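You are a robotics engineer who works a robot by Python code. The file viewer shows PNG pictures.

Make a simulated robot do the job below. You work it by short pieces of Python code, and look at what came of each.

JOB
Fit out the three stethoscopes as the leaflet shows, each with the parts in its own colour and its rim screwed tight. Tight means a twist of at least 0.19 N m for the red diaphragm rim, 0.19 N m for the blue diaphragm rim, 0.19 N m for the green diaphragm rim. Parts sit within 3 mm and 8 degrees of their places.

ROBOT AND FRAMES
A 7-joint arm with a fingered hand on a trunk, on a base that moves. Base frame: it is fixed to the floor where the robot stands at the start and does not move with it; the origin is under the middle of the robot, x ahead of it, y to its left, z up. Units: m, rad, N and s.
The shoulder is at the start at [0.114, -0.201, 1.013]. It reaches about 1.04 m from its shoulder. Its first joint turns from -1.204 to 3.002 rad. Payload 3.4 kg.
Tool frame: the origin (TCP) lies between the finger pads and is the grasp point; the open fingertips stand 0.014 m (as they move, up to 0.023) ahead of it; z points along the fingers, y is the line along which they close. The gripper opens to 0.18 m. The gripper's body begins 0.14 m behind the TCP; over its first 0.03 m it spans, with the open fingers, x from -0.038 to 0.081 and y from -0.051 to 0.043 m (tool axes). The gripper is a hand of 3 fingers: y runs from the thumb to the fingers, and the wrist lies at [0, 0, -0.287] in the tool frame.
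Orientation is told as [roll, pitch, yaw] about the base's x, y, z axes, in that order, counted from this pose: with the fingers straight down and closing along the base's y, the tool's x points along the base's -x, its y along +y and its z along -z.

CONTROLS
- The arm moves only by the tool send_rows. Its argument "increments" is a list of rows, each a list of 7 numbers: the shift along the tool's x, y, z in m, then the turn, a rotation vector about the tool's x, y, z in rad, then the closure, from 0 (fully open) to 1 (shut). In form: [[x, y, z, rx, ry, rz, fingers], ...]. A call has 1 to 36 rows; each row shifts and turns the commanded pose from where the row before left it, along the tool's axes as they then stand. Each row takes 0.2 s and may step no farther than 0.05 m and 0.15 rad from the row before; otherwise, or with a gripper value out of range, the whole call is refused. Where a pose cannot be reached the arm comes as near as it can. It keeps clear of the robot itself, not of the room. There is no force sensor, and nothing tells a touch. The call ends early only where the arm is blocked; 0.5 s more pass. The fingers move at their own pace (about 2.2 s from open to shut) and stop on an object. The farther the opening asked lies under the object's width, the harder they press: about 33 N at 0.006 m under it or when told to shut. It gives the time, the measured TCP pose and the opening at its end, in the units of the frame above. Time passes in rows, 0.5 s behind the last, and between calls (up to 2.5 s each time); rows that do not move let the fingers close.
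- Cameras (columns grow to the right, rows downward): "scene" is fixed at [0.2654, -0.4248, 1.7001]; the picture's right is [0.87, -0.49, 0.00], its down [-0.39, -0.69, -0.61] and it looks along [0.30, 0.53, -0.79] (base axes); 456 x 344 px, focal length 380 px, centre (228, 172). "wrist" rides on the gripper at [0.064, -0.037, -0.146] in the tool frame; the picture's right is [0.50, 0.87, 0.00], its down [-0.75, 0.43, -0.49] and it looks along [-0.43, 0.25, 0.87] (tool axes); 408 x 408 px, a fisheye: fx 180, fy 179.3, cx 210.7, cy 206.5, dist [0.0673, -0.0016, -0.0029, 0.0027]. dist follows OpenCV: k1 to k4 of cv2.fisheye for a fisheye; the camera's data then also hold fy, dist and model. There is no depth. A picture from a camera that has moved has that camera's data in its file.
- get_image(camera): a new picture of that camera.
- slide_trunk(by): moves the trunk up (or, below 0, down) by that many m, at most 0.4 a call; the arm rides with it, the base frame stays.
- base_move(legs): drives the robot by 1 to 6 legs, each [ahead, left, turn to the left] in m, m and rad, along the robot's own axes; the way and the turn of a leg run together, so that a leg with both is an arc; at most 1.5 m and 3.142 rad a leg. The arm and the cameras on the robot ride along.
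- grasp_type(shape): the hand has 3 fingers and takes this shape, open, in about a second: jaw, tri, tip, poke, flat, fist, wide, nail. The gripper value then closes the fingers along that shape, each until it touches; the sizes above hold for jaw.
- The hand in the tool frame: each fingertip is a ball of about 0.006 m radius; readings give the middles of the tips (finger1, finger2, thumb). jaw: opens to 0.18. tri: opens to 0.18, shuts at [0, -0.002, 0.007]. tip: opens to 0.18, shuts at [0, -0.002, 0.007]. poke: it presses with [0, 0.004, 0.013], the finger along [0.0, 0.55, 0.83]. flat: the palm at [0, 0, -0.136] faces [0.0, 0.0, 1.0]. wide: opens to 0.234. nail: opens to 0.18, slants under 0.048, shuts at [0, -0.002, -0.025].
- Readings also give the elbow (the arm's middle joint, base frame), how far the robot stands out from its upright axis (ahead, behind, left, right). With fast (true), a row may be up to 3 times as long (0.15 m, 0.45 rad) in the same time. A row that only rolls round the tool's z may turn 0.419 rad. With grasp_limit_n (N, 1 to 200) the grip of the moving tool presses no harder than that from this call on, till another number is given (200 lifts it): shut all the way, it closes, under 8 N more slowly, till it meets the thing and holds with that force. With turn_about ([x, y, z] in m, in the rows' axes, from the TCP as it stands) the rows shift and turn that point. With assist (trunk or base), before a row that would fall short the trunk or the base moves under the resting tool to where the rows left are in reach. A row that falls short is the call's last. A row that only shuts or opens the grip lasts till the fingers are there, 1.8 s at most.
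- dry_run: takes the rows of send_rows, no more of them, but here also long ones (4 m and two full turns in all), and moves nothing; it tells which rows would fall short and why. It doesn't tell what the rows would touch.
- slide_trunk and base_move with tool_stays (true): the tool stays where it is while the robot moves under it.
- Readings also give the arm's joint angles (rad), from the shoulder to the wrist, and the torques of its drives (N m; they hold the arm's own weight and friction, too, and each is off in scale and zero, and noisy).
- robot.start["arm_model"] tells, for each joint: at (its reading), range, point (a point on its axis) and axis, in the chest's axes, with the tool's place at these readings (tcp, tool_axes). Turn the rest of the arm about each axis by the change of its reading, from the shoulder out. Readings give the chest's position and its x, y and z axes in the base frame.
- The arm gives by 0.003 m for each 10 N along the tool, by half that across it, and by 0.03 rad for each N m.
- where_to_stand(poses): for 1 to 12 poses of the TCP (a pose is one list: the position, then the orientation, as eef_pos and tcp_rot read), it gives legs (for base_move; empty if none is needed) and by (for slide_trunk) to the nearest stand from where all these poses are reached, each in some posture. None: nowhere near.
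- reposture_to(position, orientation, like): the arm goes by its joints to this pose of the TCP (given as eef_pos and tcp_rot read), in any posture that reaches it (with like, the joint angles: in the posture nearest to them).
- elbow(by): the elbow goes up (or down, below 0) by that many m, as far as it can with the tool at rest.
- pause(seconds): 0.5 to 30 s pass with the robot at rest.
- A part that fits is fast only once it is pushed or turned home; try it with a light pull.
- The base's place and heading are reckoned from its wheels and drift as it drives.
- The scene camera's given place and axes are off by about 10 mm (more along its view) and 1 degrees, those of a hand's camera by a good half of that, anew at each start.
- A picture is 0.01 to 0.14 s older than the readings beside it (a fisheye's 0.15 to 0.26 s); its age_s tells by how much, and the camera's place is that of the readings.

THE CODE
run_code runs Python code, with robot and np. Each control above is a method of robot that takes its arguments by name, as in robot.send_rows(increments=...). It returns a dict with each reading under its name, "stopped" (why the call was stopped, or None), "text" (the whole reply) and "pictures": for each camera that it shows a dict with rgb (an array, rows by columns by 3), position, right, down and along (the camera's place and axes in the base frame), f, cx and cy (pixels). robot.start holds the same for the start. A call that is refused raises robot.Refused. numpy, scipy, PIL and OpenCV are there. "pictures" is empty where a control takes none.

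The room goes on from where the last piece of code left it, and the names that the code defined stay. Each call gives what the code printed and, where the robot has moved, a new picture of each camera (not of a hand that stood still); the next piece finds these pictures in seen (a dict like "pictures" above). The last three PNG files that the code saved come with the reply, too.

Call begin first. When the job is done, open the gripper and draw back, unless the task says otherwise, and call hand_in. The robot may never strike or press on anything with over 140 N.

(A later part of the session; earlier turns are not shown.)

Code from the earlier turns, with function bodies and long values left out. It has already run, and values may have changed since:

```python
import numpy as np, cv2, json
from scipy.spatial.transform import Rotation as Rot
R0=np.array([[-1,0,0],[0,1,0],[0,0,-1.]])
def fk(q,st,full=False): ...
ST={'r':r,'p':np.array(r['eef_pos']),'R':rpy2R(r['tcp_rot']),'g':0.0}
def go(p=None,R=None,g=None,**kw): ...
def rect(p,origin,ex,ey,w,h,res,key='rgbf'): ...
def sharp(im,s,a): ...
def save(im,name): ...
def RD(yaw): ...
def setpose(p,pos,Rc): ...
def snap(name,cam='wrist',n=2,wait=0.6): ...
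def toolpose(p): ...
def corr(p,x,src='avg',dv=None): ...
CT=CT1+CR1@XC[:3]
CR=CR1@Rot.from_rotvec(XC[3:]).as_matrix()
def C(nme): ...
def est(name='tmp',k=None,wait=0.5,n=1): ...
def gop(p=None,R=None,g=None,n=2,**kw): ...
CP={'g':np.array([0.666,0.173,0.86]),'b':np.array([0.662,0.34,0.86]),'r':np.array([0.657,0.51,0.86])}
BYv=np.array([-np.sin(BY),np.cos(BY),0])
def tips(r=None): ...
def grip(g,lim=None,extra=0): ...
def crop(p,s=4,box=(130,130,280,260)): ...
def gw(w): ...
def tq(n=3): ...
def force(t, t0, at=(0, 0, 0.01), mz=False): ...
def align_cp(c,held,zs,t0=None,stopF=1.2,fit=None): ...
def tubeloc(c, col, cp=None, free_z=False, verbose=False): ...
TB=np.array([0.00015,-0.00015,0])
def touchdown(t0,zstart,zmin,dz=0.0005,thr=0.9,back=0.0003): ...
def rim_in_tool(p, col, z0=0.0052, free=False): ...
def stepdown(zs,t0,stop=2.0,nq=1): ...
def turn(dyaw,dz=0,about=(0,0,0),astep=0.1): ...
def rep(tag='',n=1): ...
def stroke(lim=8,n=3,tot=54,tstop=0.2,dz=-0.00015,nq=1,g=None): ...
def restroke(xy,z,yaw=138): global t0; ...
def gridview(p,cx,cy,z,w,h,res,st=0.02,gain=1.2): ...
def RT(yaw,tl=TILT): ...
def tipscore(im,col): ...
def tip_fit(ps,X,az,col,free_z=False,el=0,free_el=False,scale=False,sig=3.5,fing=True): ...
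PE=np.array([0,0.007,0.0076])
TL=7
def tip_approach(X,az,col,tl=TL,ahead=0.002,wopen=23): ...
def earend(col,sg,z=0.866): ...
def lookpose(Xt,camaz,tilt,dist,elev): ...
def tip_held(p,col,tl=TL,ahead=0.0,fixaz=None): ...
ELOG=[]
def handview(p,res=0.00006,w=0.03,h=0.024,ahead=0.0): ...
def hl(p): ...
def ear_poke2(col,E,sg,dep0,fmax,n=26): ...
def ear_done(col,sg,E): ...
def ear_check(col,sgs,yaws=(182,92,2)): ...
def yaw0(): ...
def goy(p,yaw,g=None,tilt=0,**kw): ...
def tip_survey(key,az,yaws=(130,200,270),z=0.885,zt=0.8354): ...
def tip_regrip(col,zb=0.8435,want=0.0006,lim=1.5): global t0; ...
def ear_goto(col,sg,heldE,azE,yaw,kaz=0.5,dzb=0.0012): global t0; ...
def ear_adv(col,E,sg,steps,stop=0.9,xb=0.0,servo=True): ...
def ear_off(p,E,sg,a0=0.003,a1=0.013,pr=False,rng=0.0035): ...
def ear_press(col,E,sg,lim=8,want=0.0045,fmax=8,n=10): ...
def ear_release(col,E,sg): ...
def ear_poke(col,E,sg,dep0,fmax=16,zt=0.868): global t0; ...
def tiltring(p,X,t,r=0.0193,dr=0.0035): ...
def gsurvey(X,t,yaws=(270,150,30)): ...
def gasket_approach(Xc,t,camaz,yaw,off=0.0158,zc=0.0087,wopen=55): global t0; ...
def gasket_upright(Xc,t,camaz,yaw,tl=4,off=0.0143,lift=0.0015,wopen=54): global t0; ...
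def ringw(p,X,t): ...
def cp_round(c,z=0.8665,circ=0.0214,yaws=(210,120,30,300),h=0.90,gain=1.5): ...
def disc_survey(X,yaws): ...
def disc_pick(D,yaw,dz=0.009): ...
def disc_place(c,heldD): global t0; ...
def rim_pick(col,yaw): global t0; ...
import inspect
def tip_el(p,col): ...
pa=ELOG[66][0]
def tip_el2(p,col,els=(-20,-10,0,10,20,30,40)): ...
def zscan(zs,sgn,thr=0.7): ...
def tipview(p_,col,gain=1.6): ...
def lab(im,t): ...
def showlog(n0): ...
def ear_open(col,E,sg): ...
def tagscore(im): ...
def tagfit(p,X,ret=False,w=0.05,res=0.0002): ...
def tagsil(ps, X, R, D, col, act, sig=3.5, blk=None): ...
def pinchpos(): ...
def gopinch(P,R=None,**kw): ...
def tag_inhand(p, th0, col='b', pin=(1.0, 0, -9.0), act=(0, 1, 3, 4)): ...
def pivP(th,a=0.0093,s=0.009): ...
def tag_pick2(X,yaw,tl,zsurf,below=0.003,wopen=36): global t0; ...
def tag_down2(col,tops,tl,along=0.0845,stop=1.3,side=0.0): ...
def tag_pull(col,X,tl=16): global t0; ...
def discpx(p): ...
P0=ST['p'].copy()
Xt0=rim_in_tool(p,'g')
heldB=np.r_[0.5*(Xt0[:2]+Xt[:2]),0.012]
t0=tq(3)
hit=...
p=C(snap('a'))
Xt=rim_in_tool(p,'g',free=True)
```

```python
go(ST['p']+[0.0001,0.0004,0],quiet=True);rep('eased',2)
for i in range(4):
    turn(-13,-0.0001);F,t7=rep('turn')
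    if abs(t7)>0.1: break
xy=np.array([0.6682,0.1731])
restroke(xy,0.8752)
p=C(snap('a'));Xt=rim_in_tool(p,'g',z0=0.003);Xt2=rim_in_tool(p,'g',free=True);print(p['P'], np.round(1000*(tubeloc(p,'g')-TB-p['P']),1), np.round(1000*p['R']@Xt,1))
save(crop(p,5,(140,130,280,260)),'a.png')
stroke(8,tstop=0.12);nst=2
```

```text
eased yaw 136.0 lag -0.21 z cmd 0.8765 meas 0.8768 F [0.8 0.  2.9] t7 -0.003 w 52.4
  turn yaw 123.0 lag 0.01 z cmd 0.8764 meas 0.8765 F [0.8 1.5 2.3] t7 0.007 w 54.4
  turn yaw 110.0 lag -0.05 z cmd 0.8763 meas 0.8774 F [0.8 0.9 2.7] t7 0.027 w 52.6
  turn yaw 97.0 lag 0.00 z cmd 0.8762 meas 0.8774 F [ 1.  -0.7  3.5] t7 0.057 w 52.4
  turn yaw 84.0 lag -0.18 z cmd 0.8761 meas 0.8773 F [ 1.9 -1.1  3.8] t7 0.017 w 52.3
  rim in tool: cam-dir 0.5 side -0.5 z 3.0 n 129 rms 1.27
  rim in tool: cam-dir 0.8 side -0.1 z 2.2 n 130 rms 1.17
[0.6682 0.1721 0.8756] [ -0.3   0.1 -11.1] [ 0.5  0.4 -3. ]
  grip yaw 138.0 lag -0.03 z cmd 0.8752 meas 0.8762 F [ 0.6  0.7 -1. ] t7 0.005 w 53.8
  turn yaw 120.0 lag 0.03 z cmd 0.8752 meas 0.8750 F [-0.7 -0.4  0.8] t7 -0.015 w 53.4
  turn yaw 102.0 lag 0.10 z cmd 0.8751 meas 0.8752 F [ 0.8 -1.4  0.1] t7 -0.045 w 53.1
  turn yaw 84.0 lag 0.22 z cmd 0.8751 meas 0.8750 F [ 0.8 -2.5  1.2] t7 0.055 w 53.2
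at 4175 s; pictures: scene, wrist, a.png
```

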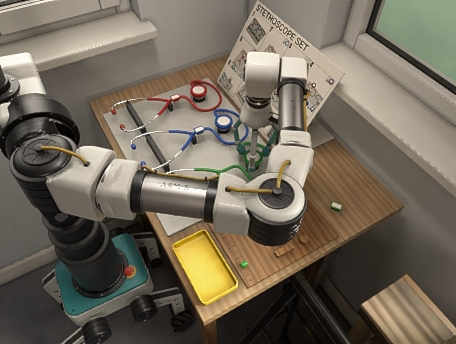

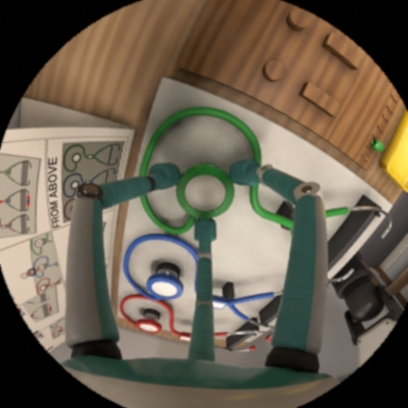

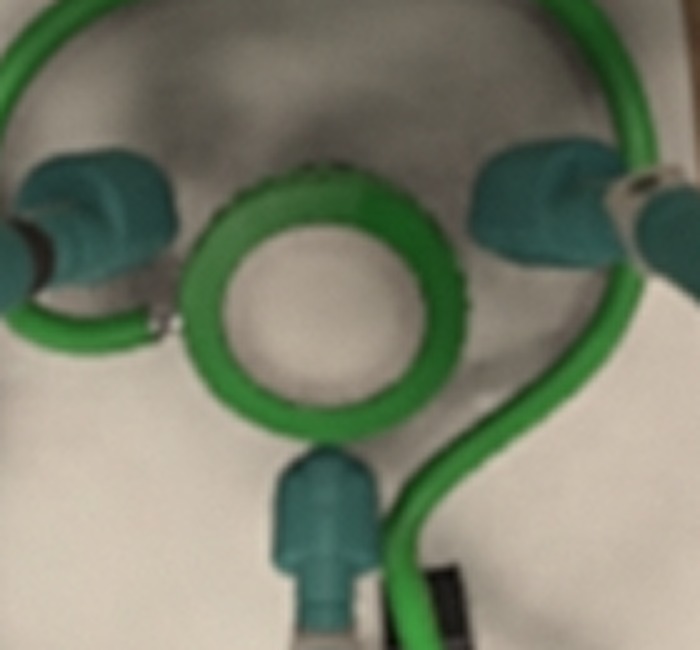

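```python
for k in range(6):
    restroke(xy,0.8751);nst+=1;print('stroke',nst)
    if stroke(8,tstop=0.13): print('torque');break
p=C(snap('a'));Xt2=rim_in_tool(p,'g',free=True);print(p['P'],tips())
save(crop(p,5,(140,130,280,260)),'a.png')
```

```text
stroke 3
  grip yaw 138.0 lag -0.15 z cmd 0.8751 meas 0.8751 F [ 0.3  0.  -0.4] t7 0.025 w 53.9
  turn yaw 120.0 lag 0.32 z cmd 0.8751 meas 0.8751 F [ 0.6 -2.5 -1.3] t7 0.065 w 53.9
  turn yaw 102.0 lag 0.27 z cmd 0.8750 meas 0.8752 F [ 1.1 -2.9 -1.2] t7 0.025 w 53.7
  turn yaw 84.0 lag 0.05 z cmd 0.8750 meas 0.8752 F [ 0.4 -2.9 -1.7] t7 0.035 w 53.7
stroke 4
  grip yaw 138.0 lag 0.03 z cmd 0.8751 meas 0.8760 F [ 0.2  0.5 -1.9] t7 0.015 w 52.8
  turn yaw 120.0 lag -0.02 z cmd 0.8751 meas 0.8750 F [ 2.1 -0.6 -1.9] t7 0.045 w 52.7
  turn yaw 102.0 lag -0.01 z cmd 0.8750 meas 0.8750 F [ 1.6 -1.7 -1.8] t7 0.055 w 52.7
  turn yaw 84.0 lag 0.34 z cmd 0.8750 meas 0.8746 F [ 1.4 -1.9  0.1] t7 0.065 w 53.0
stroke 5
  grip yaw 138.0 lag 0.20 z cmd 0.8751 meas 0.8739 F [ 0.4  0.1 -0.6] t7 0.060 w 53.6
  turn yaw 120.0 lag 0.03 z cmd 0.8751 meas 0.8740 F [ 0.7  1.  -1.4] t7 0.040 w 53.5
  turn yaw 102.0 lag 0.27 z cmd 0.8750 meas 0.8740 F [-0.2  1.8 -2.2] t7 0.030 w 53.4
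  turn yaw 84.0 lag 0.05 z cmd 0.8750 meas 0.8739 F [-0.5  0.9 -2.1] t7 0.050 w 53.4
stroke 6
  grip yaw 138.0 lag -0.03 z cmd 0.8751 meas 0.8766 F [-0.7 -0.2 -0.1] t7 0.005 w 52.5
  turn yaw 120.0 lag -0.08 z cmd 0.8751 meas 0.8753 F [0.7 0.6 2.8] t7 0.045 w 52.5
  turn yaw 102.0 lag 0.04 z cmd 0.8750 meas 0.8754 F [0.6 1.4 1.8] t7 -0.035 w 52.5
  turn yaw 84.0 lag 0.22 z cmd 0.8750 meas 0.8754 F [ 2.3 -0.4  1.8] t7 0.035 w 52.5
stroke 7
  grip yaw 138.0 lag -0.15 z cmd 0.8751 meas 0.8762 F [-0.1 -0.  -0.3] t7 0.005 w 53.1
  turn yaw 120.0 lag 0.32 z cmd 0.8751 meas 0.8760 F [-0.6  0.1  0. ] t7 0.005 w 53.4
  turn yaw 102.0 lag 0.10 z cmd 0.8750 meas 0.8759 F [0.2 1.4 0.1] t7 0.015 w 53.8
  turn yaw 84.0 lag -0.00 z cmd 0.8750 meas 0.8758 F [0.1 1.7 0.4] t7 0.035 w 53.7
stroke 8
  grip yaw 138.0 lag 0.20 z cmd 0.8751 meas 0.8743 F [-0.3 -0.2 -0.9] t7 0.000 w 53.8
  turn yaw 120.0 lag 0.03 z cmd 0.8751 meas 0.8744 F [ 1.8 -2.3 -0.7] t7 0.040 w 53.6
  turn yaw 102.0 lag 0.16 z cmd 0.8750 meas 0.8743 F [ 1.6 -3.  -0. ] t7 0.050 w 53.6
  turn yaw 84.0 lag -0.18 z cmd 0.8750 meas 0.8743 F [ 1.2 -2.9 -0. ] t7 0.070 w 53.5
  rim in tool: cam-dir -0.3 side 0.2 z 2.6 n 122 rms 1.33
[0.6697 0.1731 0.8745] w 0.0537 r [33.7 32.3 31.9] z [7.1 6.4 5.1]
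at 4252 s; pictures: scene, wrist, a.png
```

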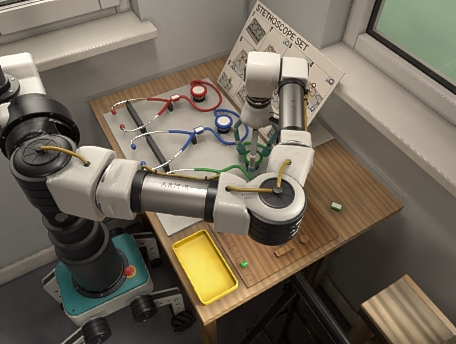

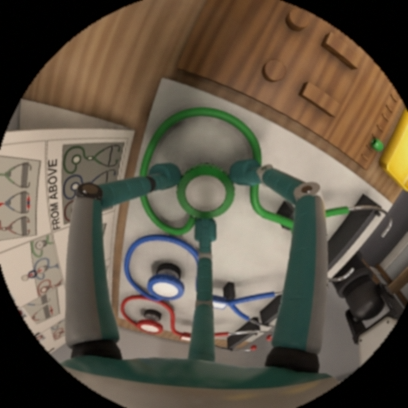

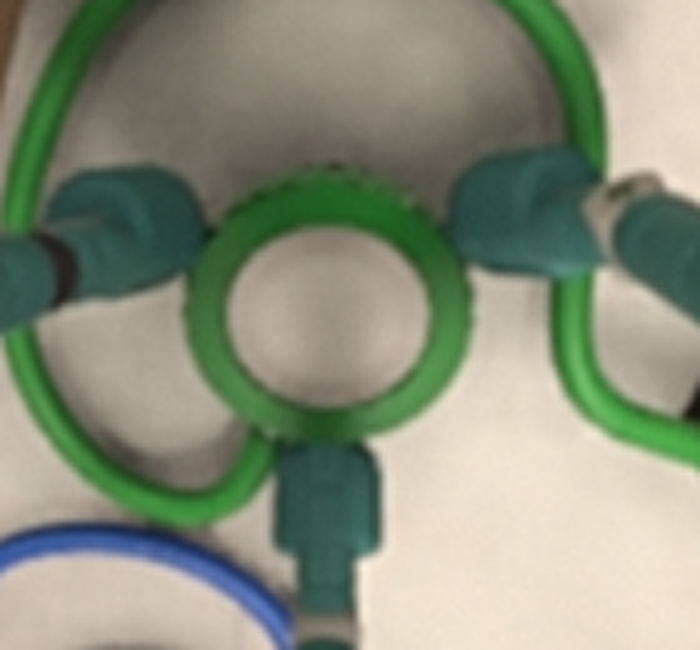

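```python
for k in range(7):
    restroke(xy,0.8746);nst+=1;print('stroke',nst)
    if stroke(10,tstop=0.13): print('torque');break
p=C(snap('a'));Xt2=rim_in_tool(p,'g',free=True);print(p['P'],tips())
save(crop(p,5,(140,130,280,260)),'a.png')
```

```text
stroke 9
  grip yaw 138.0 lag -0.03 z cmd 0.8746 meas 0.8735 F [ 0.3 -0.3 -1.5] t7 0.020 w 53.5
  turn yaw 120.0 lag -0.08 z cmd 0.8746 meas 0.8736 F [ 1.5  0.4 -2.5] t7 0.010 w 53.4
  turn yaw 102.0 lag -0.01 z cmd 0.8745 meas 0.8735 F [ 1.9 -0.3 -2. ] t7 0.020 w 53.4
  turn yaw 84.0 lag 0.11 z cmd 0.8745 meas 0.8737 F [ 2.1 -0.6 -2.3] t7 0.030 w 52.7
stroke 10
  grip yaw 138.0 lag 0.37 z cmd 0.8746 meas 0.8735 F [ 0.4  0.3 -0.9] t7 0.005 w 53.9
  turn yaw 120.0 lag -0.02 z cmd 0.8746 meas 0.8744 F [-0.9 -0.5 -0.2] t7 0.015 w 53.5
  turn yaw 102.0 lag 0.44 z cmd 0.8745 meas 0.8744 F [ 0.7 -2.   0.2] t7 -0.005 w 53.0
  turn yaw 84.0 lag 0.34 z cmd 0.8745 meas 0.8748 F [ 0.   0.5 -2.3] t7 0.005 w 52.9
stroke 11
  grip yaw 138.0 lag -0.15 z cmd 0.8746 meas 0.8739 F [ 0.1 -0.5 -1. ] t7 -0.005 w 53.7
  turn yaw 120.0 lag 0.32 z cmd 0.8746 meas 0.8741 F [ 0.7 -2.  -1.9] t7 0.025 w 53.4
  turn yaw 102.0 lag 0.04 z cmd 0.8745 meas 0.8741 F [ 0.8 -2.2 -2.4] t7 0.035 w 53.2
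  turn yaw 84.0 lag -0.06 z cmd 0.8745 meas 0.8741 F [ 1.1 -2.3 -2. ] t7 0.055 w 53.2
stroke 12
  grip yaw 138.0 lag 0.14 z cmd 0.8746 meas 0.8735 F [ 0.5 -0.3 -0.9] t7 0.060 w 53.6
  turn yaw 120.0 lag 0.26 z cmd 0.8746 meas 0.8737 F [ 1.2 -1.7 -2.2] t7 0.030 w 53.7
  turn yaw 102.0 lag 0.22 z cmd 0.8745 meas 0.8736 F [ 1.6 -2.4 -1.7] t7 0.070 w 53.7
  turn yaw 84.0 lag 0.05 z cmd 0.8745 meas 0.8736 F [ 0.  -2.6 -1.8] t7 0.060 w 53.3
stroke 13
  grip yaw 138.0 lag 0.31 z cmd 0.8746 meas 0.8742 F [ 0.2 -0.2 -1.6] t7 -0.005 w 52.2
  turn yaw 120.0 lag 0.21 z cmd 0.8746 meas 0.8745 F [ 0.1  0.8 -0.8] t7 0.095 w 52.2
  turn yaw 102.0 lag 0.22 z cmd 0.8745 meas 0.8748 F [ 0.5 -2.3 -2. ] t7 0.055 w 52.3
  turn yaw 84.0 lag 0.17 z cmd 0.8745 meas 0.8749 F [ 0.6 -2.7 -2. ] t7 0.075 w 52.2
stroke 14
  grip yaw 138.0 lag 0.20 z cmd 0.8746 meas 0.8732 F [ 0.2 -0.1 -1. ] t7 0.005 w 53.3
  turn yaw 120.0 lag 0.38 z cmd 0.8746 meas 0.8733 F [-0.   1.7 -2.4] t7 0.215 w 53.8
torque
  rim in tool: cam-dir 0.9 side -0.0 z 2.2 n 121 rms 1.34
[0.6689 0.1736 0.8739] w 0.0537 r [31.5 31.3 31.5] z [6.4 6.3 5.5]
at 4324 s; pictures: scene, wrist, a.png
```

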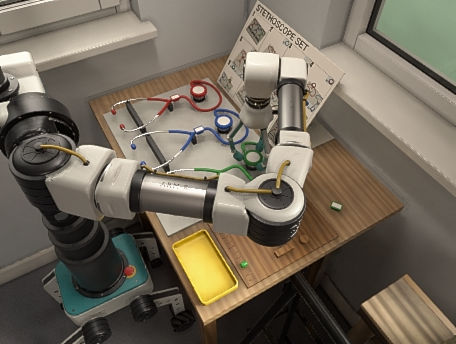

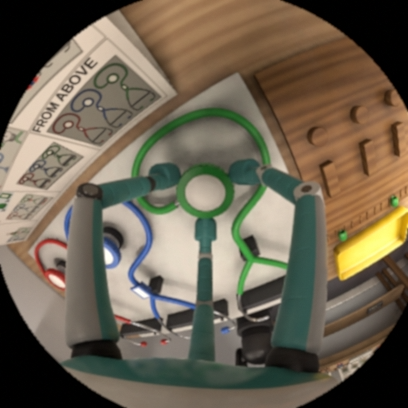

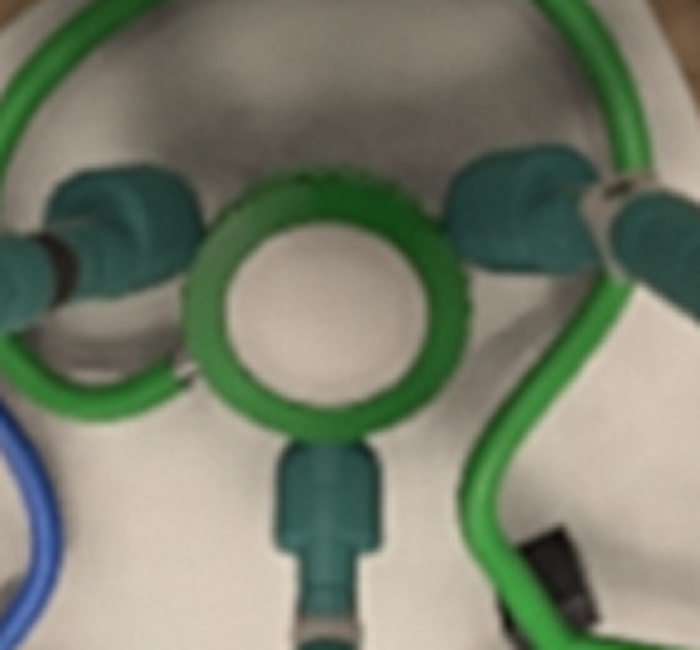

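```python
grip(gw(63));print(tips());restroke(xy,0.8730,136);est(k=0.6);go([*xy,0.8730],RD(136),quiet=True)
p=C(snap('a'));print(p['P'],np.round(1000*p['R']@rim_in_tool(p,'g',z0=0.003),1))
t0=tq(6);grip(gw(48),13);rep('grip',3)
for i in range(12):
    turn(-2);F,t7=rep('t',4)
    if t7>0.28 or abs(F[2])>8: break
print(tips())
```

```text
w 0.0631 r [37.9 36.8 36.8] z [7.2 6.7 7. ]
  rim in tool: cam-dir 0.4 side -0.7 z 3.0 n 131 rms 1.31
[0.6674 0.1724 0.873 ] [ 0.5  0.6 -3. ]
  grip yaw 136.0 lag 0.08 z cmd 0.8730 meas 0.8731 F [ 0.5  0.1 -0.8] t7 0.003 w 53.1
  t yaw 134.0 lag 0.42 z cmd 0.8730 meas 0.8729 F [-1.1  0.3  0. ] t7 0.117 w 53.1
  t yaw 132.0 lag 0.64 z cmd 0.8730 meas 0.8729 F [-0.5  1.6  0.3] t7 0.254 w 53.1
  t yaw 130.0 lag 0.52 z cmd 0.8730 meas 0.8734 F [-1.2 -0.4  0.3] t7 0.284 w 53.6
w 0.0536 r [32.  31.5 30.8] z [7.3 7.2 6.1]
at 4344 s; pictures: scene, wrist
```

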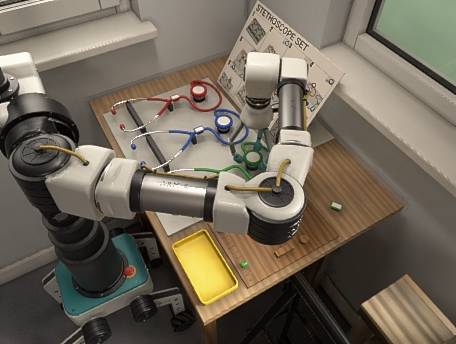

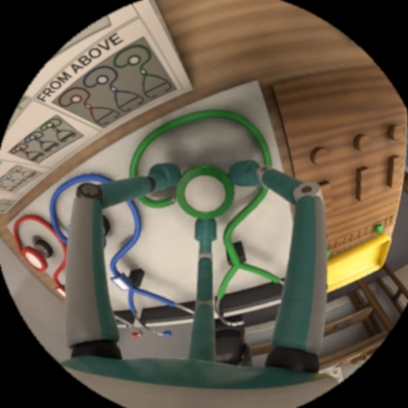

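```python
turn(-1.5);rep('t',4);print(tips())
grip(gw(64));print(tips());rep('open',4)
go([*ST['p'][:2],0.90],quiet=True,step=0.006);est(k=0.8)
cs=cp_round('g',z=0.871,circ=0.0265,gain=1.2)
```

```text
t yaw 128.5 lag 0.47 z cmd 0.8730 meas 0.8736 F [-0.8  1.  -1.8] t7 0.294 w 53.7
w 0.0537 r [31.6 31.5 30.8] z [6.8 7.2 6.1]
w 0.0634 r [38.9 38.7 38.8] z [7.2 6.6 7.1]
  open yaw 128.5 lag -0.04 z cmd 0.8730 meas 0.8733 F [0. 0. 0.] t7 -0.013 w 63.4
at 4375 s; pictures: scene, wrist, a.png
```

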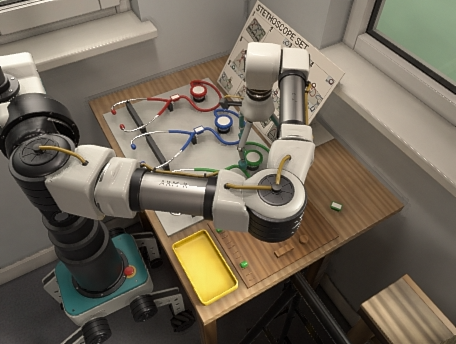

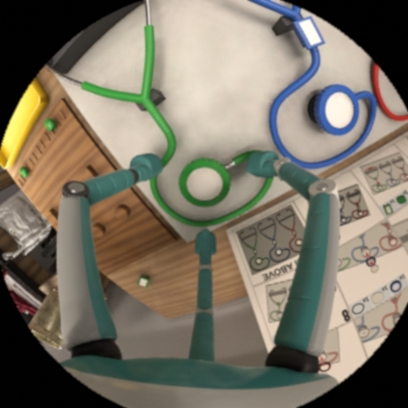

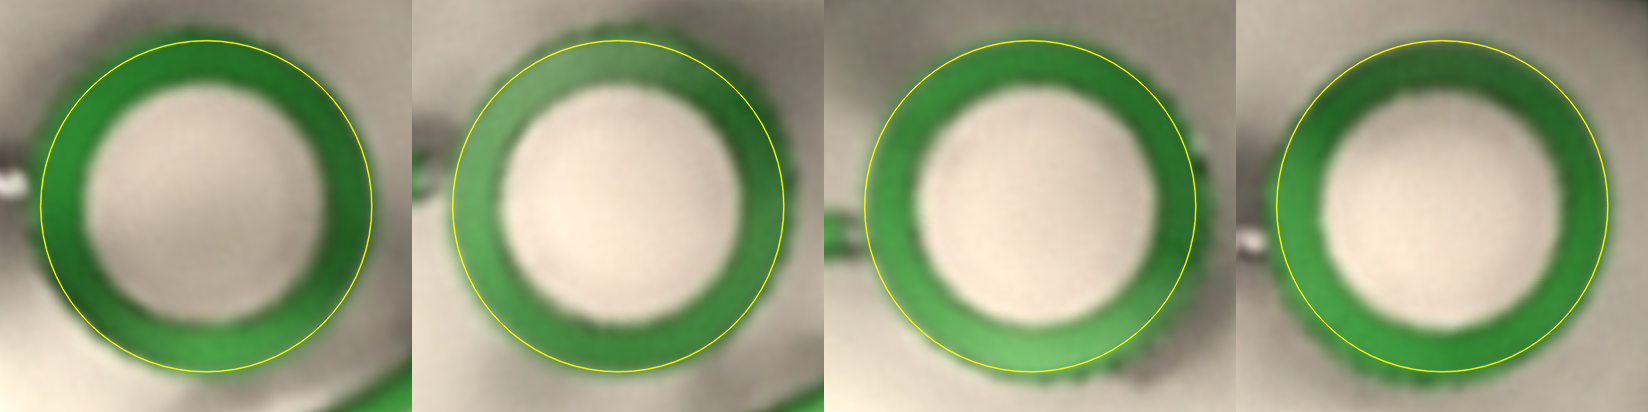

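```python
_tipscore_old=tipscore
def tipscore(im,col):
    if col=='g':
        s=im.sum(-1)+30;return np.clip((im[...,1]-np.maximum(0.8*im[...,0],im[...,2]))/s,0.02,None)
    return _tipscore_old(im,col)
go([*ST['p'][:2],0.92],quiet=True);grip(gw(60),3)
goy([0.51,-0.07,0.91],200,quiet=True);est(k=0.9)
X,az,ps=tip_survey('g1',0,yaws=(130,200,270))
print('flip',tip_fit(ps,X,az+180,'g')[5],'as is',tip_fit(ps,X,az,'g')[5])
save(np.hstack([gridview(p_,X[0],X[1],0.83,0.1,0.1,0.00018,st=0.02,gain=1.1) for p_ in ps]),'b.png')
```

```text
free z [ 0.4924 -0.0841  0.833 ] -0.6945409727977769 0.05738309004753811
[ 0.4928 -0.0837  0.8354] -1.1867904046416755 0.13532872886785716
flip 0.14345434077407054 as is 0.1345761623491125
at 4392 s; pictures: scene, wrist, a.png, b.png
```

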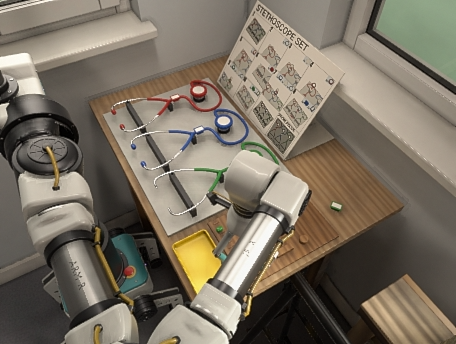

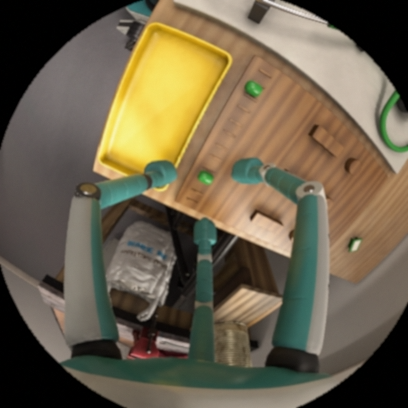

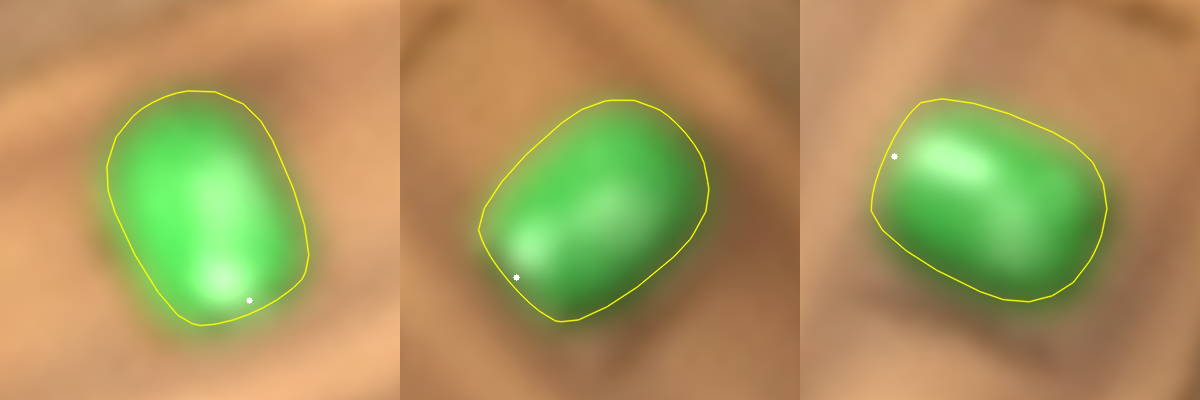

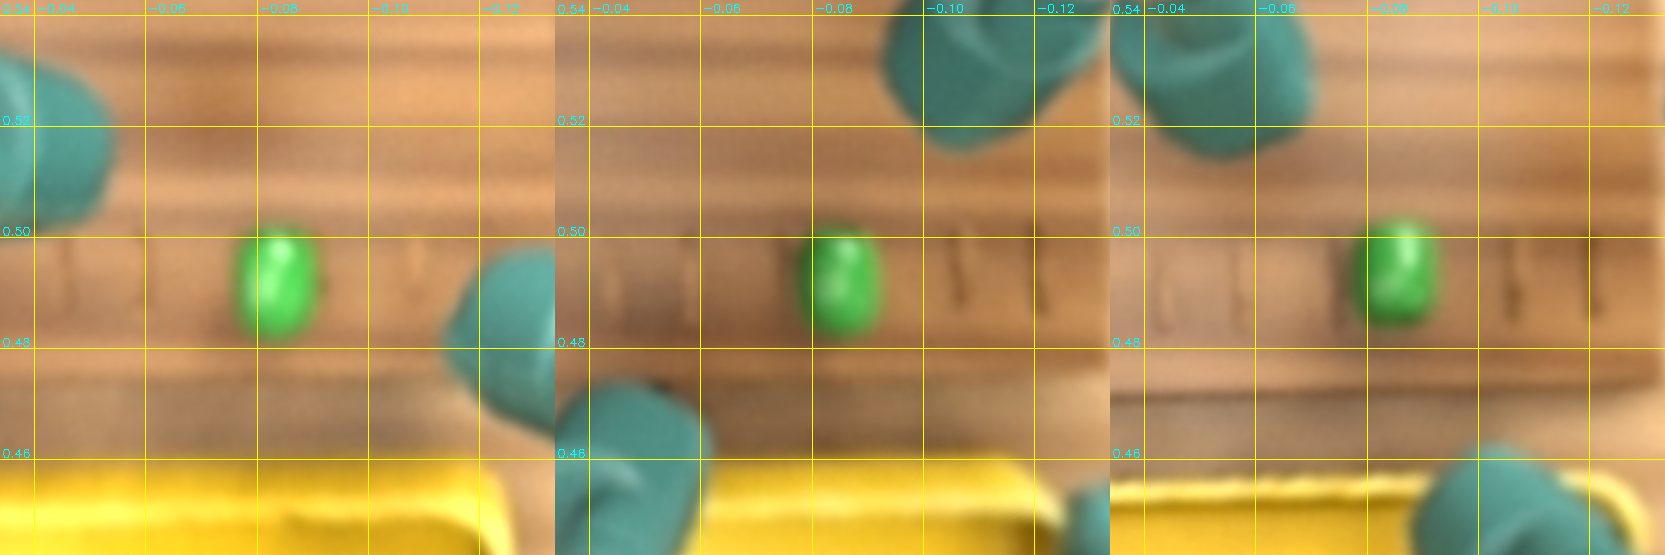

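```python
col='g'
goy([X[0],X[1],0.885],az+270,quiet=True)
off,im,p=tip_approach(X,az,'g',ahead=0,wopen=23)
t0=tq(2);zc=touchdown(t0,ST['p'][2]-0.0005,0.841,dz=0.0004,thr=0.6,back=0.0006)
p=C(snap('ep0',n=2));h,a_,im=tip_held(p,'g');print(p['P'],tips(),np.round(force(tq(2),t0,at=PE),1))
save(np.hstack([crop(p,5,(150,140,260,245))]),'a.png')
```

```text
gop [ 0.4867 -0.0836  0.8598] [array([-1.3, -1.8,  0.7]), array([ 0.6,  0.3, -0.2])] [-0.2   0.07  0.14] q [ 1.36  1.56 -1.32  2.08 -1.54  1.63 -2.61]
 h 0.016 [ -0.4  -0.5 -16.1] az -0.9
 h 0.008 [-0.5 -2.1 -7.7] az -0.9
 h 0.004 [-0.1  0.1 -3.6] az -3.1
  touch at cmd z 0.8440 F [-0.1 -0.5  2. ]
  tip off pinch mm [ 0.6 -0.5  0. ] az -1.8 rms 0.17
[ 0.486  -0.0839  0.8444] w 0.0217 r [16.7 18.2 18.4] z [8.  6.  7.5] [0.1 0.1 0.1]
at 4415 s; pictures: scene, wrist, a.png
```

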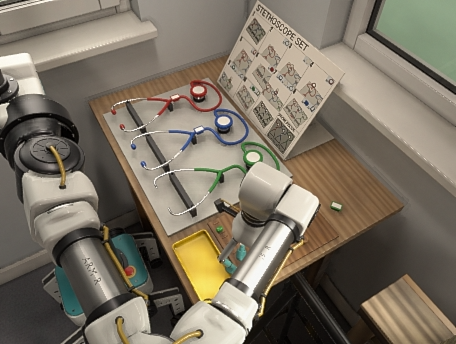

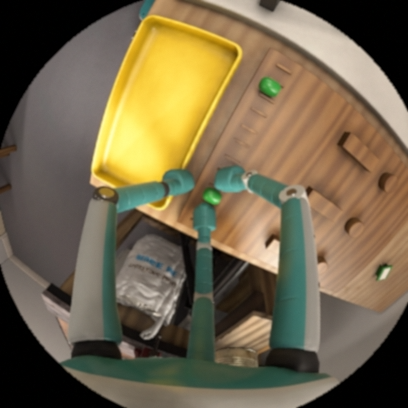

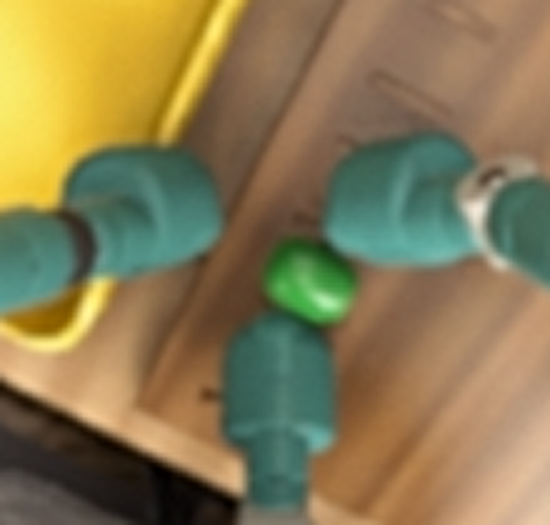

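```python
def tip_pinch(col):
    grip(gw(9),1.5);print(tips(),np.round(force(tq(1),t0,at=PE),1))
    p=C(snap('ep1',n=2));ims=[tipview(p,col,1.1)];tip_held(p,col)
    go(ST['p']+[0,0,0.005],quiet=True,step=0.002);print(tips())
    p=C(snap('ep2',n=2));h,a_,im=tip_held(p,col);ims.append(tipview(p,col,1.1));save(np.hstack(ims),'a.png');return h,a_
heldE,azE=tip_pinch('g')
```

```text
w 0.0124 r [13.4 13.2 10.1] z [6.7 6.8 6.7] [ 0.1 -0.  -0.1]
  tip off pinch mm [-1.  -1.3  0. ] az -3.0 rms 0.14
w 0.0125 r [13.4 13.2 10.1] z [6.7 6.8 6.7]
  tip off pinch mm [-1.  -1.3  0. ] az -2.8 rms 0.13
at 4419 s; pictures: scene, wrist, a.png
```

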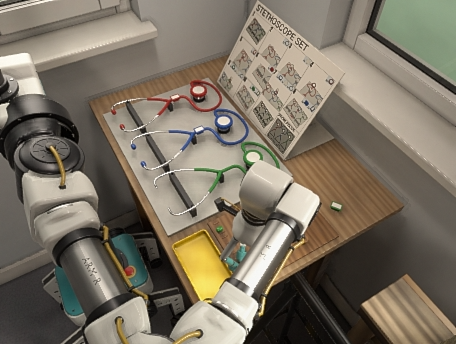

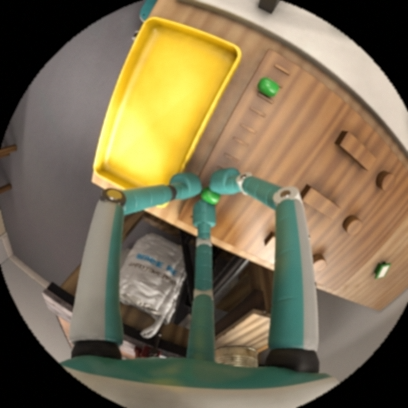

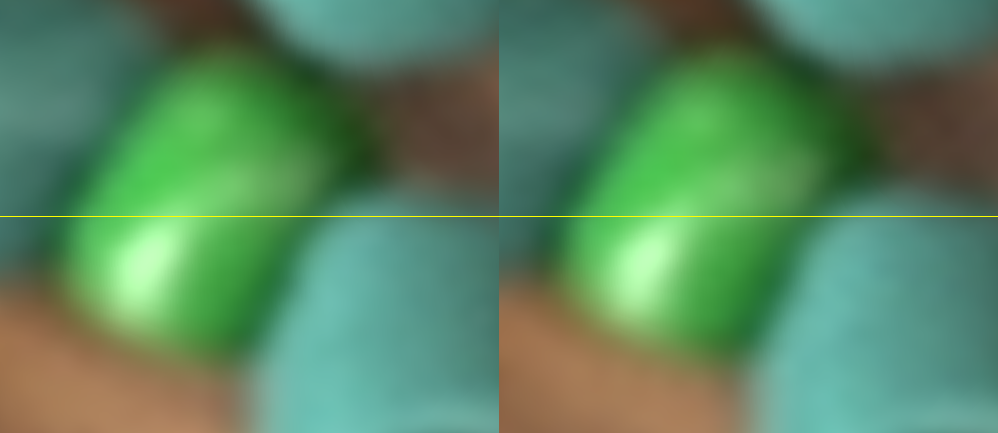

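```python
def tipview(p_,col=None,gain=1.6):
    R=RT(270,TL);q=setpose(p_,R@CT,R@CR);c=R@PE
    im=rect(q,c+np.array([-0.014,0.013,0]),np.array([1.,0,0]),np.array([0,-1.,0]),0.030,0.026,0.00006)
    im=np.clip(sharp(im,12,0.9)*gain,0,255).astype(np.uint8).copy();cv2.line(im,(0,int(0.013/0.00006)),(im.shape[1],int(0.013/0.00006)),(255,255,0),1);return im
p=C('ep2');h,a_,im=tip_held(p,'g')
save(np.hstack([tipview(C('ep0'),gain=1.1),tipview(p,gain=1.1),tipview(pa),tipview(ELOG[107][0])]),'a.png');save(im,'b.png')
```

```text
tip off pinch mm [-1.  -1.3  0. ] az -2.8 rms 0.13
at 4419 s; pictures: a.png, b.png
```

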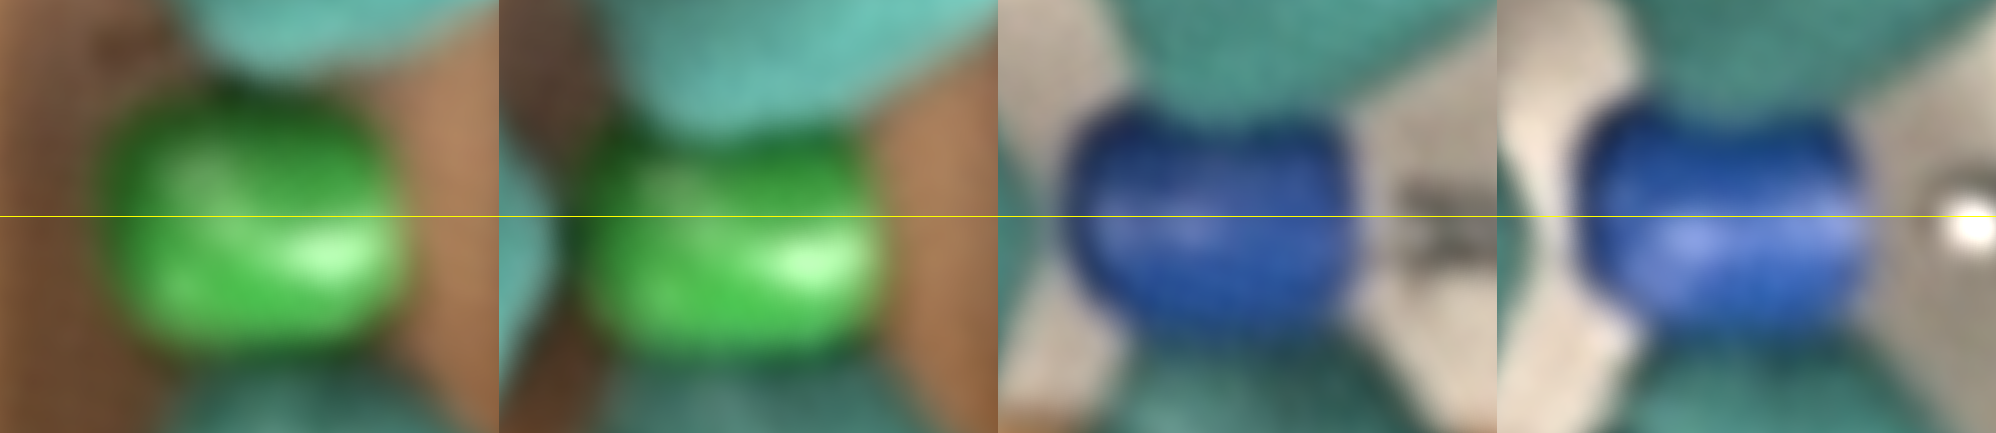

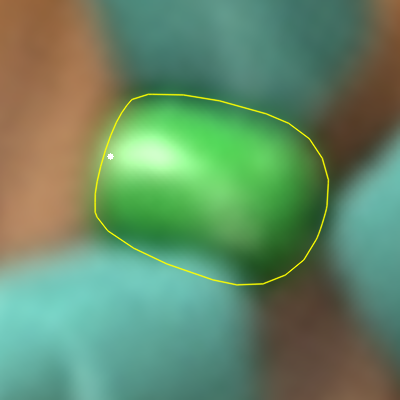

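```python
sg=-1
E,zIm=ear_goto(col,sg,heldE,-1,181.76,dzb=0.0005)
print(ST['p'],np.round(ST['r']['joint angles'],2))
save(tipview(C('a')),'b.png')
```

```text
would fall short: row 5, 6 (row 5: joint 4 at its end (1 is at the shoulder); short by 0.004 m and 0.017 rad; the last pose is in reach with the trunk moved by 0.1 m; with assist the robot looks for a place from which the rows are in reach)
fingertips at the last pose, as now bent (base frame): [[0.405, 0.147, 0.897], [0.381, 0.146, 0.897], [0.392, 0.162, 0.899]]
Traceback (most recent call last):
  File "code330", line 2, in <module>
    E,zIm=ear_goto(col,sg,heldE,-1,181.76,dzb=0.0005)
          ~~~~~~~~^^^^^^^^^^^^^^^^^^^^^^^^^^^^^^^^^^^
  File "code179", line 6, in ear_goto
    goT([P[0],P[1],0.905],yawE,TL,y0,step=0.016,astep=0.07,quiet=True)
    ~~~^^^^^^^^^^^^^^^^^^^^^^^^^^^^^^^^^^^^^^^^^^^^^^^^^^^^^^^^^^^^^^^
  File "code148", line 3, in goT
    return path([(ST['p']+(p-ST['p'])*(i+1)/n,RT(y0+(yaw-y0)*(i+1)/n,tl),ST['g']) for i in range(n)],**kw)
  File "code51", line 15, in path
    if not dr.startswith('every row is in reach'): print(dr);raise Off('dry run')
                                                             ^^^^^^^^^^^^^^^^^^^^
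Off: dry run
at 4421 s; pictures: scene, wrist
```

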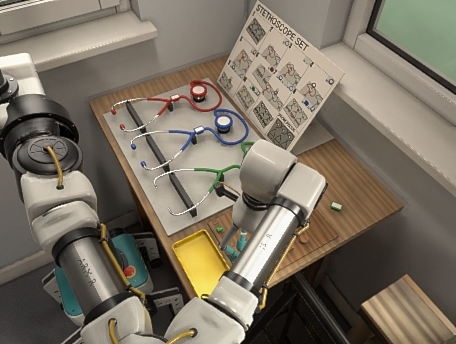

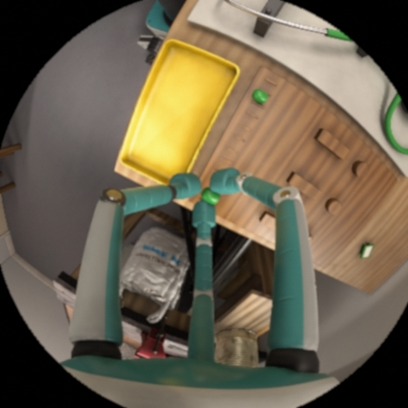

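```python
st=ST['r'];pp,RR,pts,axs=fk(st['joint angles'],st,True);print(np.round(pts,3),st['chest position'],st['trunk travel left (down, up)'])
print([ (j['range']) for j in robot.start['arm_model']['joints']] if 'joints' in robot.start['arm_model'] else robot.start['arm_model'])
def eulerof(R): 
    return list(Rot.from_matrix(R@R0.T).as_euler('xyz'))
poses=[]
for sg_,yaw in ((-1,181.76),(1,361.76)):
    E_=earend('g',sg_,0.868);RE=RT(yaw,TL)
    for d_,z_ in ((0.016,0.037),(-0.006,0.0)):
        P=E_-sg_*BYv*d_-RE@heldE+[0,0,z_];W=P+RE@np.array([0,0,-0.287]);print(sg_,np.round(P,3),'wrist',np.round(W,3),'dist',np.linalg.norm(W-pts[1]).round(3));poses.append([*map(float,P),*map(float,eulerof(RE))])
print(robot.where_to_stand(poses=poses)['text'])
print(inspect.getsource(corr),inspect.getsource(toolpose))
```

```text
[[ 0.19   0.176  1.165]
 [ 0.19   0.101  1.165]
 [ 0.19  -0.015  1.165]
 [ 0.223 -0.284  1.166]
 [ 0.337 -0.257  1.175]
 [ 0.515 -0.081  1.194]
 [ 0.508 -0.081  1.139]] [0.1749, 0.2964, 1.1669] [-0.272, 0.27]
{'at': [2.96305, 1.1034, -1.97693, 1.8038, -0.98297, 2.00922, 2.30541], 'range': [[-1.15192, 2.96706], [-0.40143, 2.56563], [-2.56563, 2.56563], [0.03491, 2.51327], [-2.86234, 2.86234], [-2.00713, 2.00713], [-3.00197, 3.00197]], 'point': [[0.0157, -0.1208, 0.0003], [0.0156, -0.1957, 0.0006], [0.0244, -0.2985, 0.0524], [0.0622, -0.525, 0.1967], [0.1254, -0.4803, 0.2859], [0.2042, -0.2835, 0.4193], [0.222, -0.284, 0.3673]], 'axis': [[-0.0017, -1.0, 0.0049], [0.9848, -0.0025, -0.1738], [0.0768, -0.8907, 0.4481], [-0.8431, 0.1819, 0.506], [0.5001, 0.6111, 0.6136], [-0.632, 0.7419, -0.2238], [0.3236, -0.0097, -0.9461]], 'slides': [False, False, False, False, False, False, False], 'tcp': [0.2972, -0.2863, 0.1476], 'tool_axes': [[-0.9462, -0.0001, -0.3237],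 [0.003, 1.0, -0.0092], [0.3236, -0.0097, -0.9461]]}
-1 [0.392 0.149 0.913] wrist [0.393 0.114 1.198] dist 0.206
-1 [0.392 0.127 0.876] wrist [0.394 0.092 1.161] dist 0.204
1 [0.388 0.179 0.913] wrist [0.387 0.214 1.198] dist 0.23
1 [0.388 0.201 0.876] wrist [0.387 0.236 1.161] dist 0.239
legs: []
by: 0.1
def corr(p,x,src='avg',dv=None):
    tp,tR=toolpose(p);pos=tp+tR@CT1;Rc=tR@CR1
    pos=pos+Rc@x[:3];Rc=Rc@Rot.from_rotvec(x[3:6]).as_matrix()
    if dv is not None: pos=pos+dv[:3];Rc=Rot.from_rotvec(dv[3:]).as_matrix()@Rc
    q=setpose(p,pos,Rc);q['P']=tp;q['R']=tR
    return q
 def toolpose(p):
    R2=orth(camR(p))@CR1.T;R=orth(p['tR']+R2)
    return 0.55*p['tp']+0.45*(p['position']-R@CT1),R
at 4421 s; pictures: scene, wrist
```

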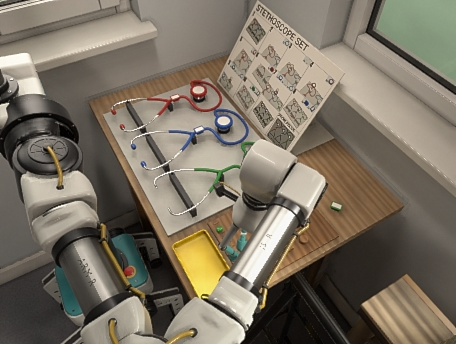

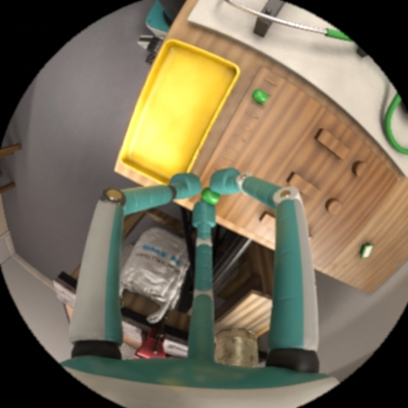

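```python
go([0.53,-0.04,0.88],quiet=True,step=0.01)
r=robot.slide_trunk(by=0.13,tool_stays=True);ST['r']=r;print(r['text'])
e,rv=est(k=1);print(e,np.degrees(rv),tips())
p=C(snap('a'));tip_held(p,'g')
st=ST['r'];pp,RR,pts,axs=fk(st['joint angles'],st,True);print(np.round(pts,3),pp,st['eef_pos'])
```

```text
t: 4425.0
eef_pos: [0.529, -0.0384, 0.8797]
tcp_rot: [-0.119, 0.005, -1.589]
gripper_width: 0.0125
shape: jaw
fingertips: [[0.012, 0.0059, 0.0067], [-0.012, 0.0055, 0.0068], [-0.0003, -0.0101, 0.0067]]
joint angles: [1.269, 1.288, -1.541, 1.881, -1.672, 1.433, -2.525]
joint torques: [14.51, 6.43, 8.44, 1.24, 1.02, -0.07, 0.08]
elbow: [0.2992, -0.2585, 1.2507]
trunk travel left (down, up): [-0.402, 0.14]
robot x, y, heading: [0.1425, 0.3007, 0.001]
stands out: [0.512, 0.276, 0.25, 0.64]
chest position: [0.151, 0.2947, 1.294]
chest axes: [[0.9999, -0.0021, -0.017], [0.0022, 1.0, 0.0055], [0.017, -0.0055, 0.9998]]
[-0.0008  0.0022 -0.0002] [ 0.239  -0.1914  0.1241] w 0.0125 r [13.4 13.2 10.1] z [6.7 6.8 6.7]
  tip off pinch mm [-0.8 -1.   0. ] az -2.0 rms 0.12
[[ 0.167  0.174  1.293]
 [ 0.166  0.099  1.293]
 [ 0.196 -0.012  1.283]
 [ 0.296 -0.262  1.252]
 [ 0.404 -0.226  1.22 ]
 [ 0.56  -0.037  1.17 ]
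 [ 0.554 -0.037  1.115]] [ 0.5274 -0.0368  0.8845] [0.529, -0.0384, 0.8802]
at 4426 s; pictures: scene, wrist
```

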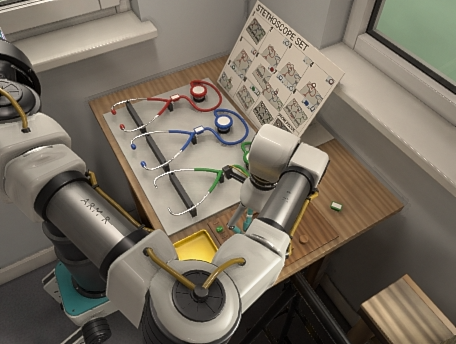

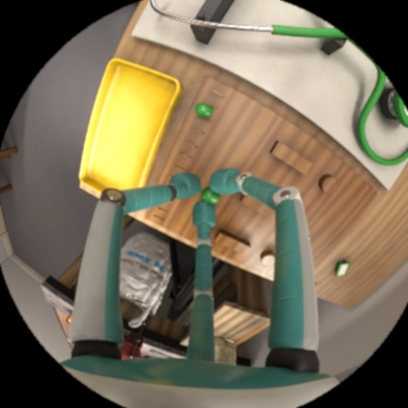

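```python
E,zIm=ear_goto(col,sg,heldE,-1,181.76,dzb=0.0005)
print(ST['p'],np.round(ST['r']['joint angles'],2))
save(tipview(C('a')),'b.png')
```

```text
gop [0.3917 0.1492 0.8895] [array([ 2.2, -0.7,  0.2]), array([-0.2, -0.4, -0.1])] [-0.04 -0.07 -0.07] q [ 1.14  1.13 -1.51  2.45 -1.93  1.39 -0.28]
  tip off pinch mm [-0.8 -0.7  0. ] az 2.8 rms 0.09
  tube off 0.8 score 0.41
w 0.0125 r [13.4 13.2 10.1] z [6.7 6.8 6.7]
  touch at cmd z 0.8854 F [-0.2 -0.5  2.1]
touch meas 0.8843 [-0.4 -2.3 -0.8]
  tip off pinch mm [-0.9 -0.9  0. ] az 0.1 rms 0.08
  tip z 0.8667 dx -0.2 gap 7.0
   TCP z 0.8751 want 0.8757
[0.3919 0.1468 0.8768] [ 1.1   1.12 -1.52  2.44 -1.96  1.37 -0.29]
at 4456 s; pictures: scene, wrist, a.png, b.png
```

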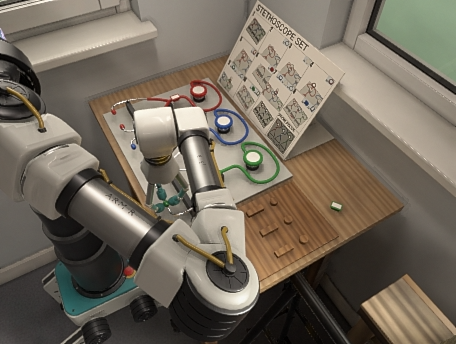

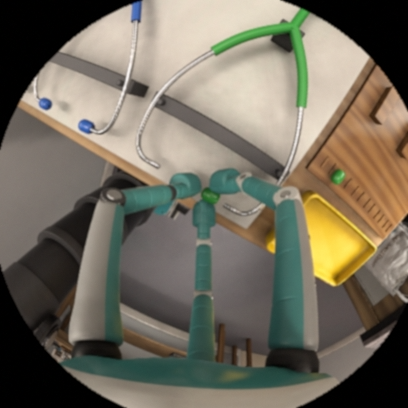

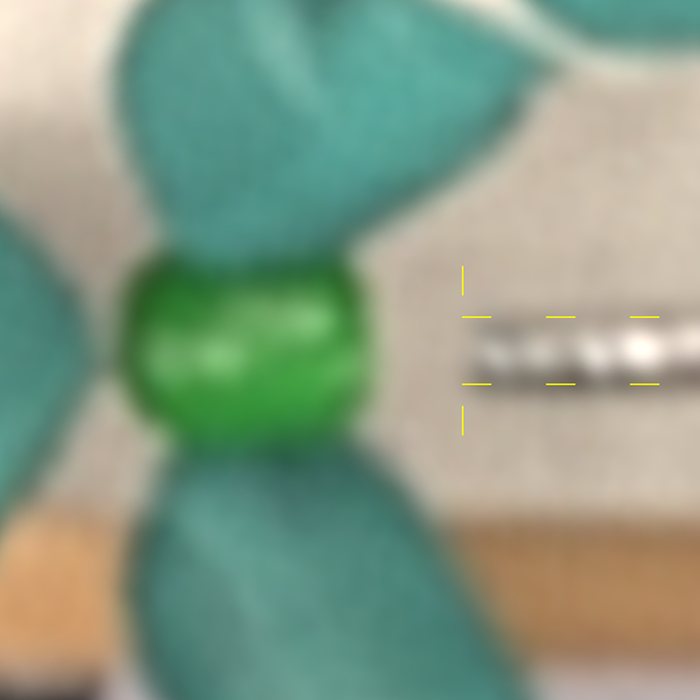

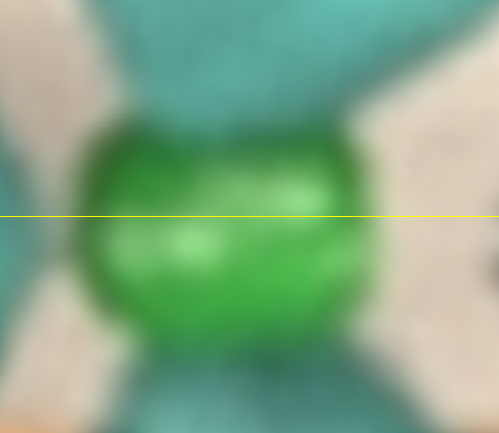

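```python
n0=len(ELOG)
F,dep=ear_adv(col,E,sg,[0.002,0.002,0.0015,0.001]+[0.0008]*8)
showlog(n0)
```

```text
#135 depth meas -4.5 cmd -2.7 dx -0.9 z 0.8673 Fax 0.0 Fx 0.1 Fz 0.2 in hand [-0.8 -0.9] az 0.3 w 12.7
#136 depth meas -3.0 cmd -0.7 dx -0.2 z 0.8668 Fax -0.0 Fx 0.1 Fz 0.3 in hand [-0.8 -0.9] az -0.1 w 12.7
#137 depth meas -1.9 cmd 0.8 dx 0.5 z 0.8672 Fax -0.0 Fx 0.2 Fz 0.4 in hand [-0.9 -0.9] az -0.6 w 12.7
#138 depth meas -0.2 cmd 1.8 dx 0.4 z 0.8670 Fax 0.1 Fx -0.0 Fz 0.4 in hand [-0.9 -1.1] az -4.6 w 12.7
#139 depth meas -0.4 cmd 2.3 dx 0.4 z 0.8670 Fax 0.5 Fx 0.0 Fz 0.5 in hand [-1.2 -1. ] az -4.7 w 12.7
#140 depth meas 0.4 cmd 2.5 dx -0.0 z 0.8677 Fax 0.9 Fx -0.3 Fz 0.5 in hand [-1.8 -1.4] az -6.5 w 12.6
#141 depth meas 0.6 cmd 3.0 dx 0.0 z 0.8678 Fax 1.1 Fx -0.3 Fz 0.7 in hand [-2.  -1.3] az -8.4 w 12.6
at 4463 s; pictures: scene, wrist, a.png
```

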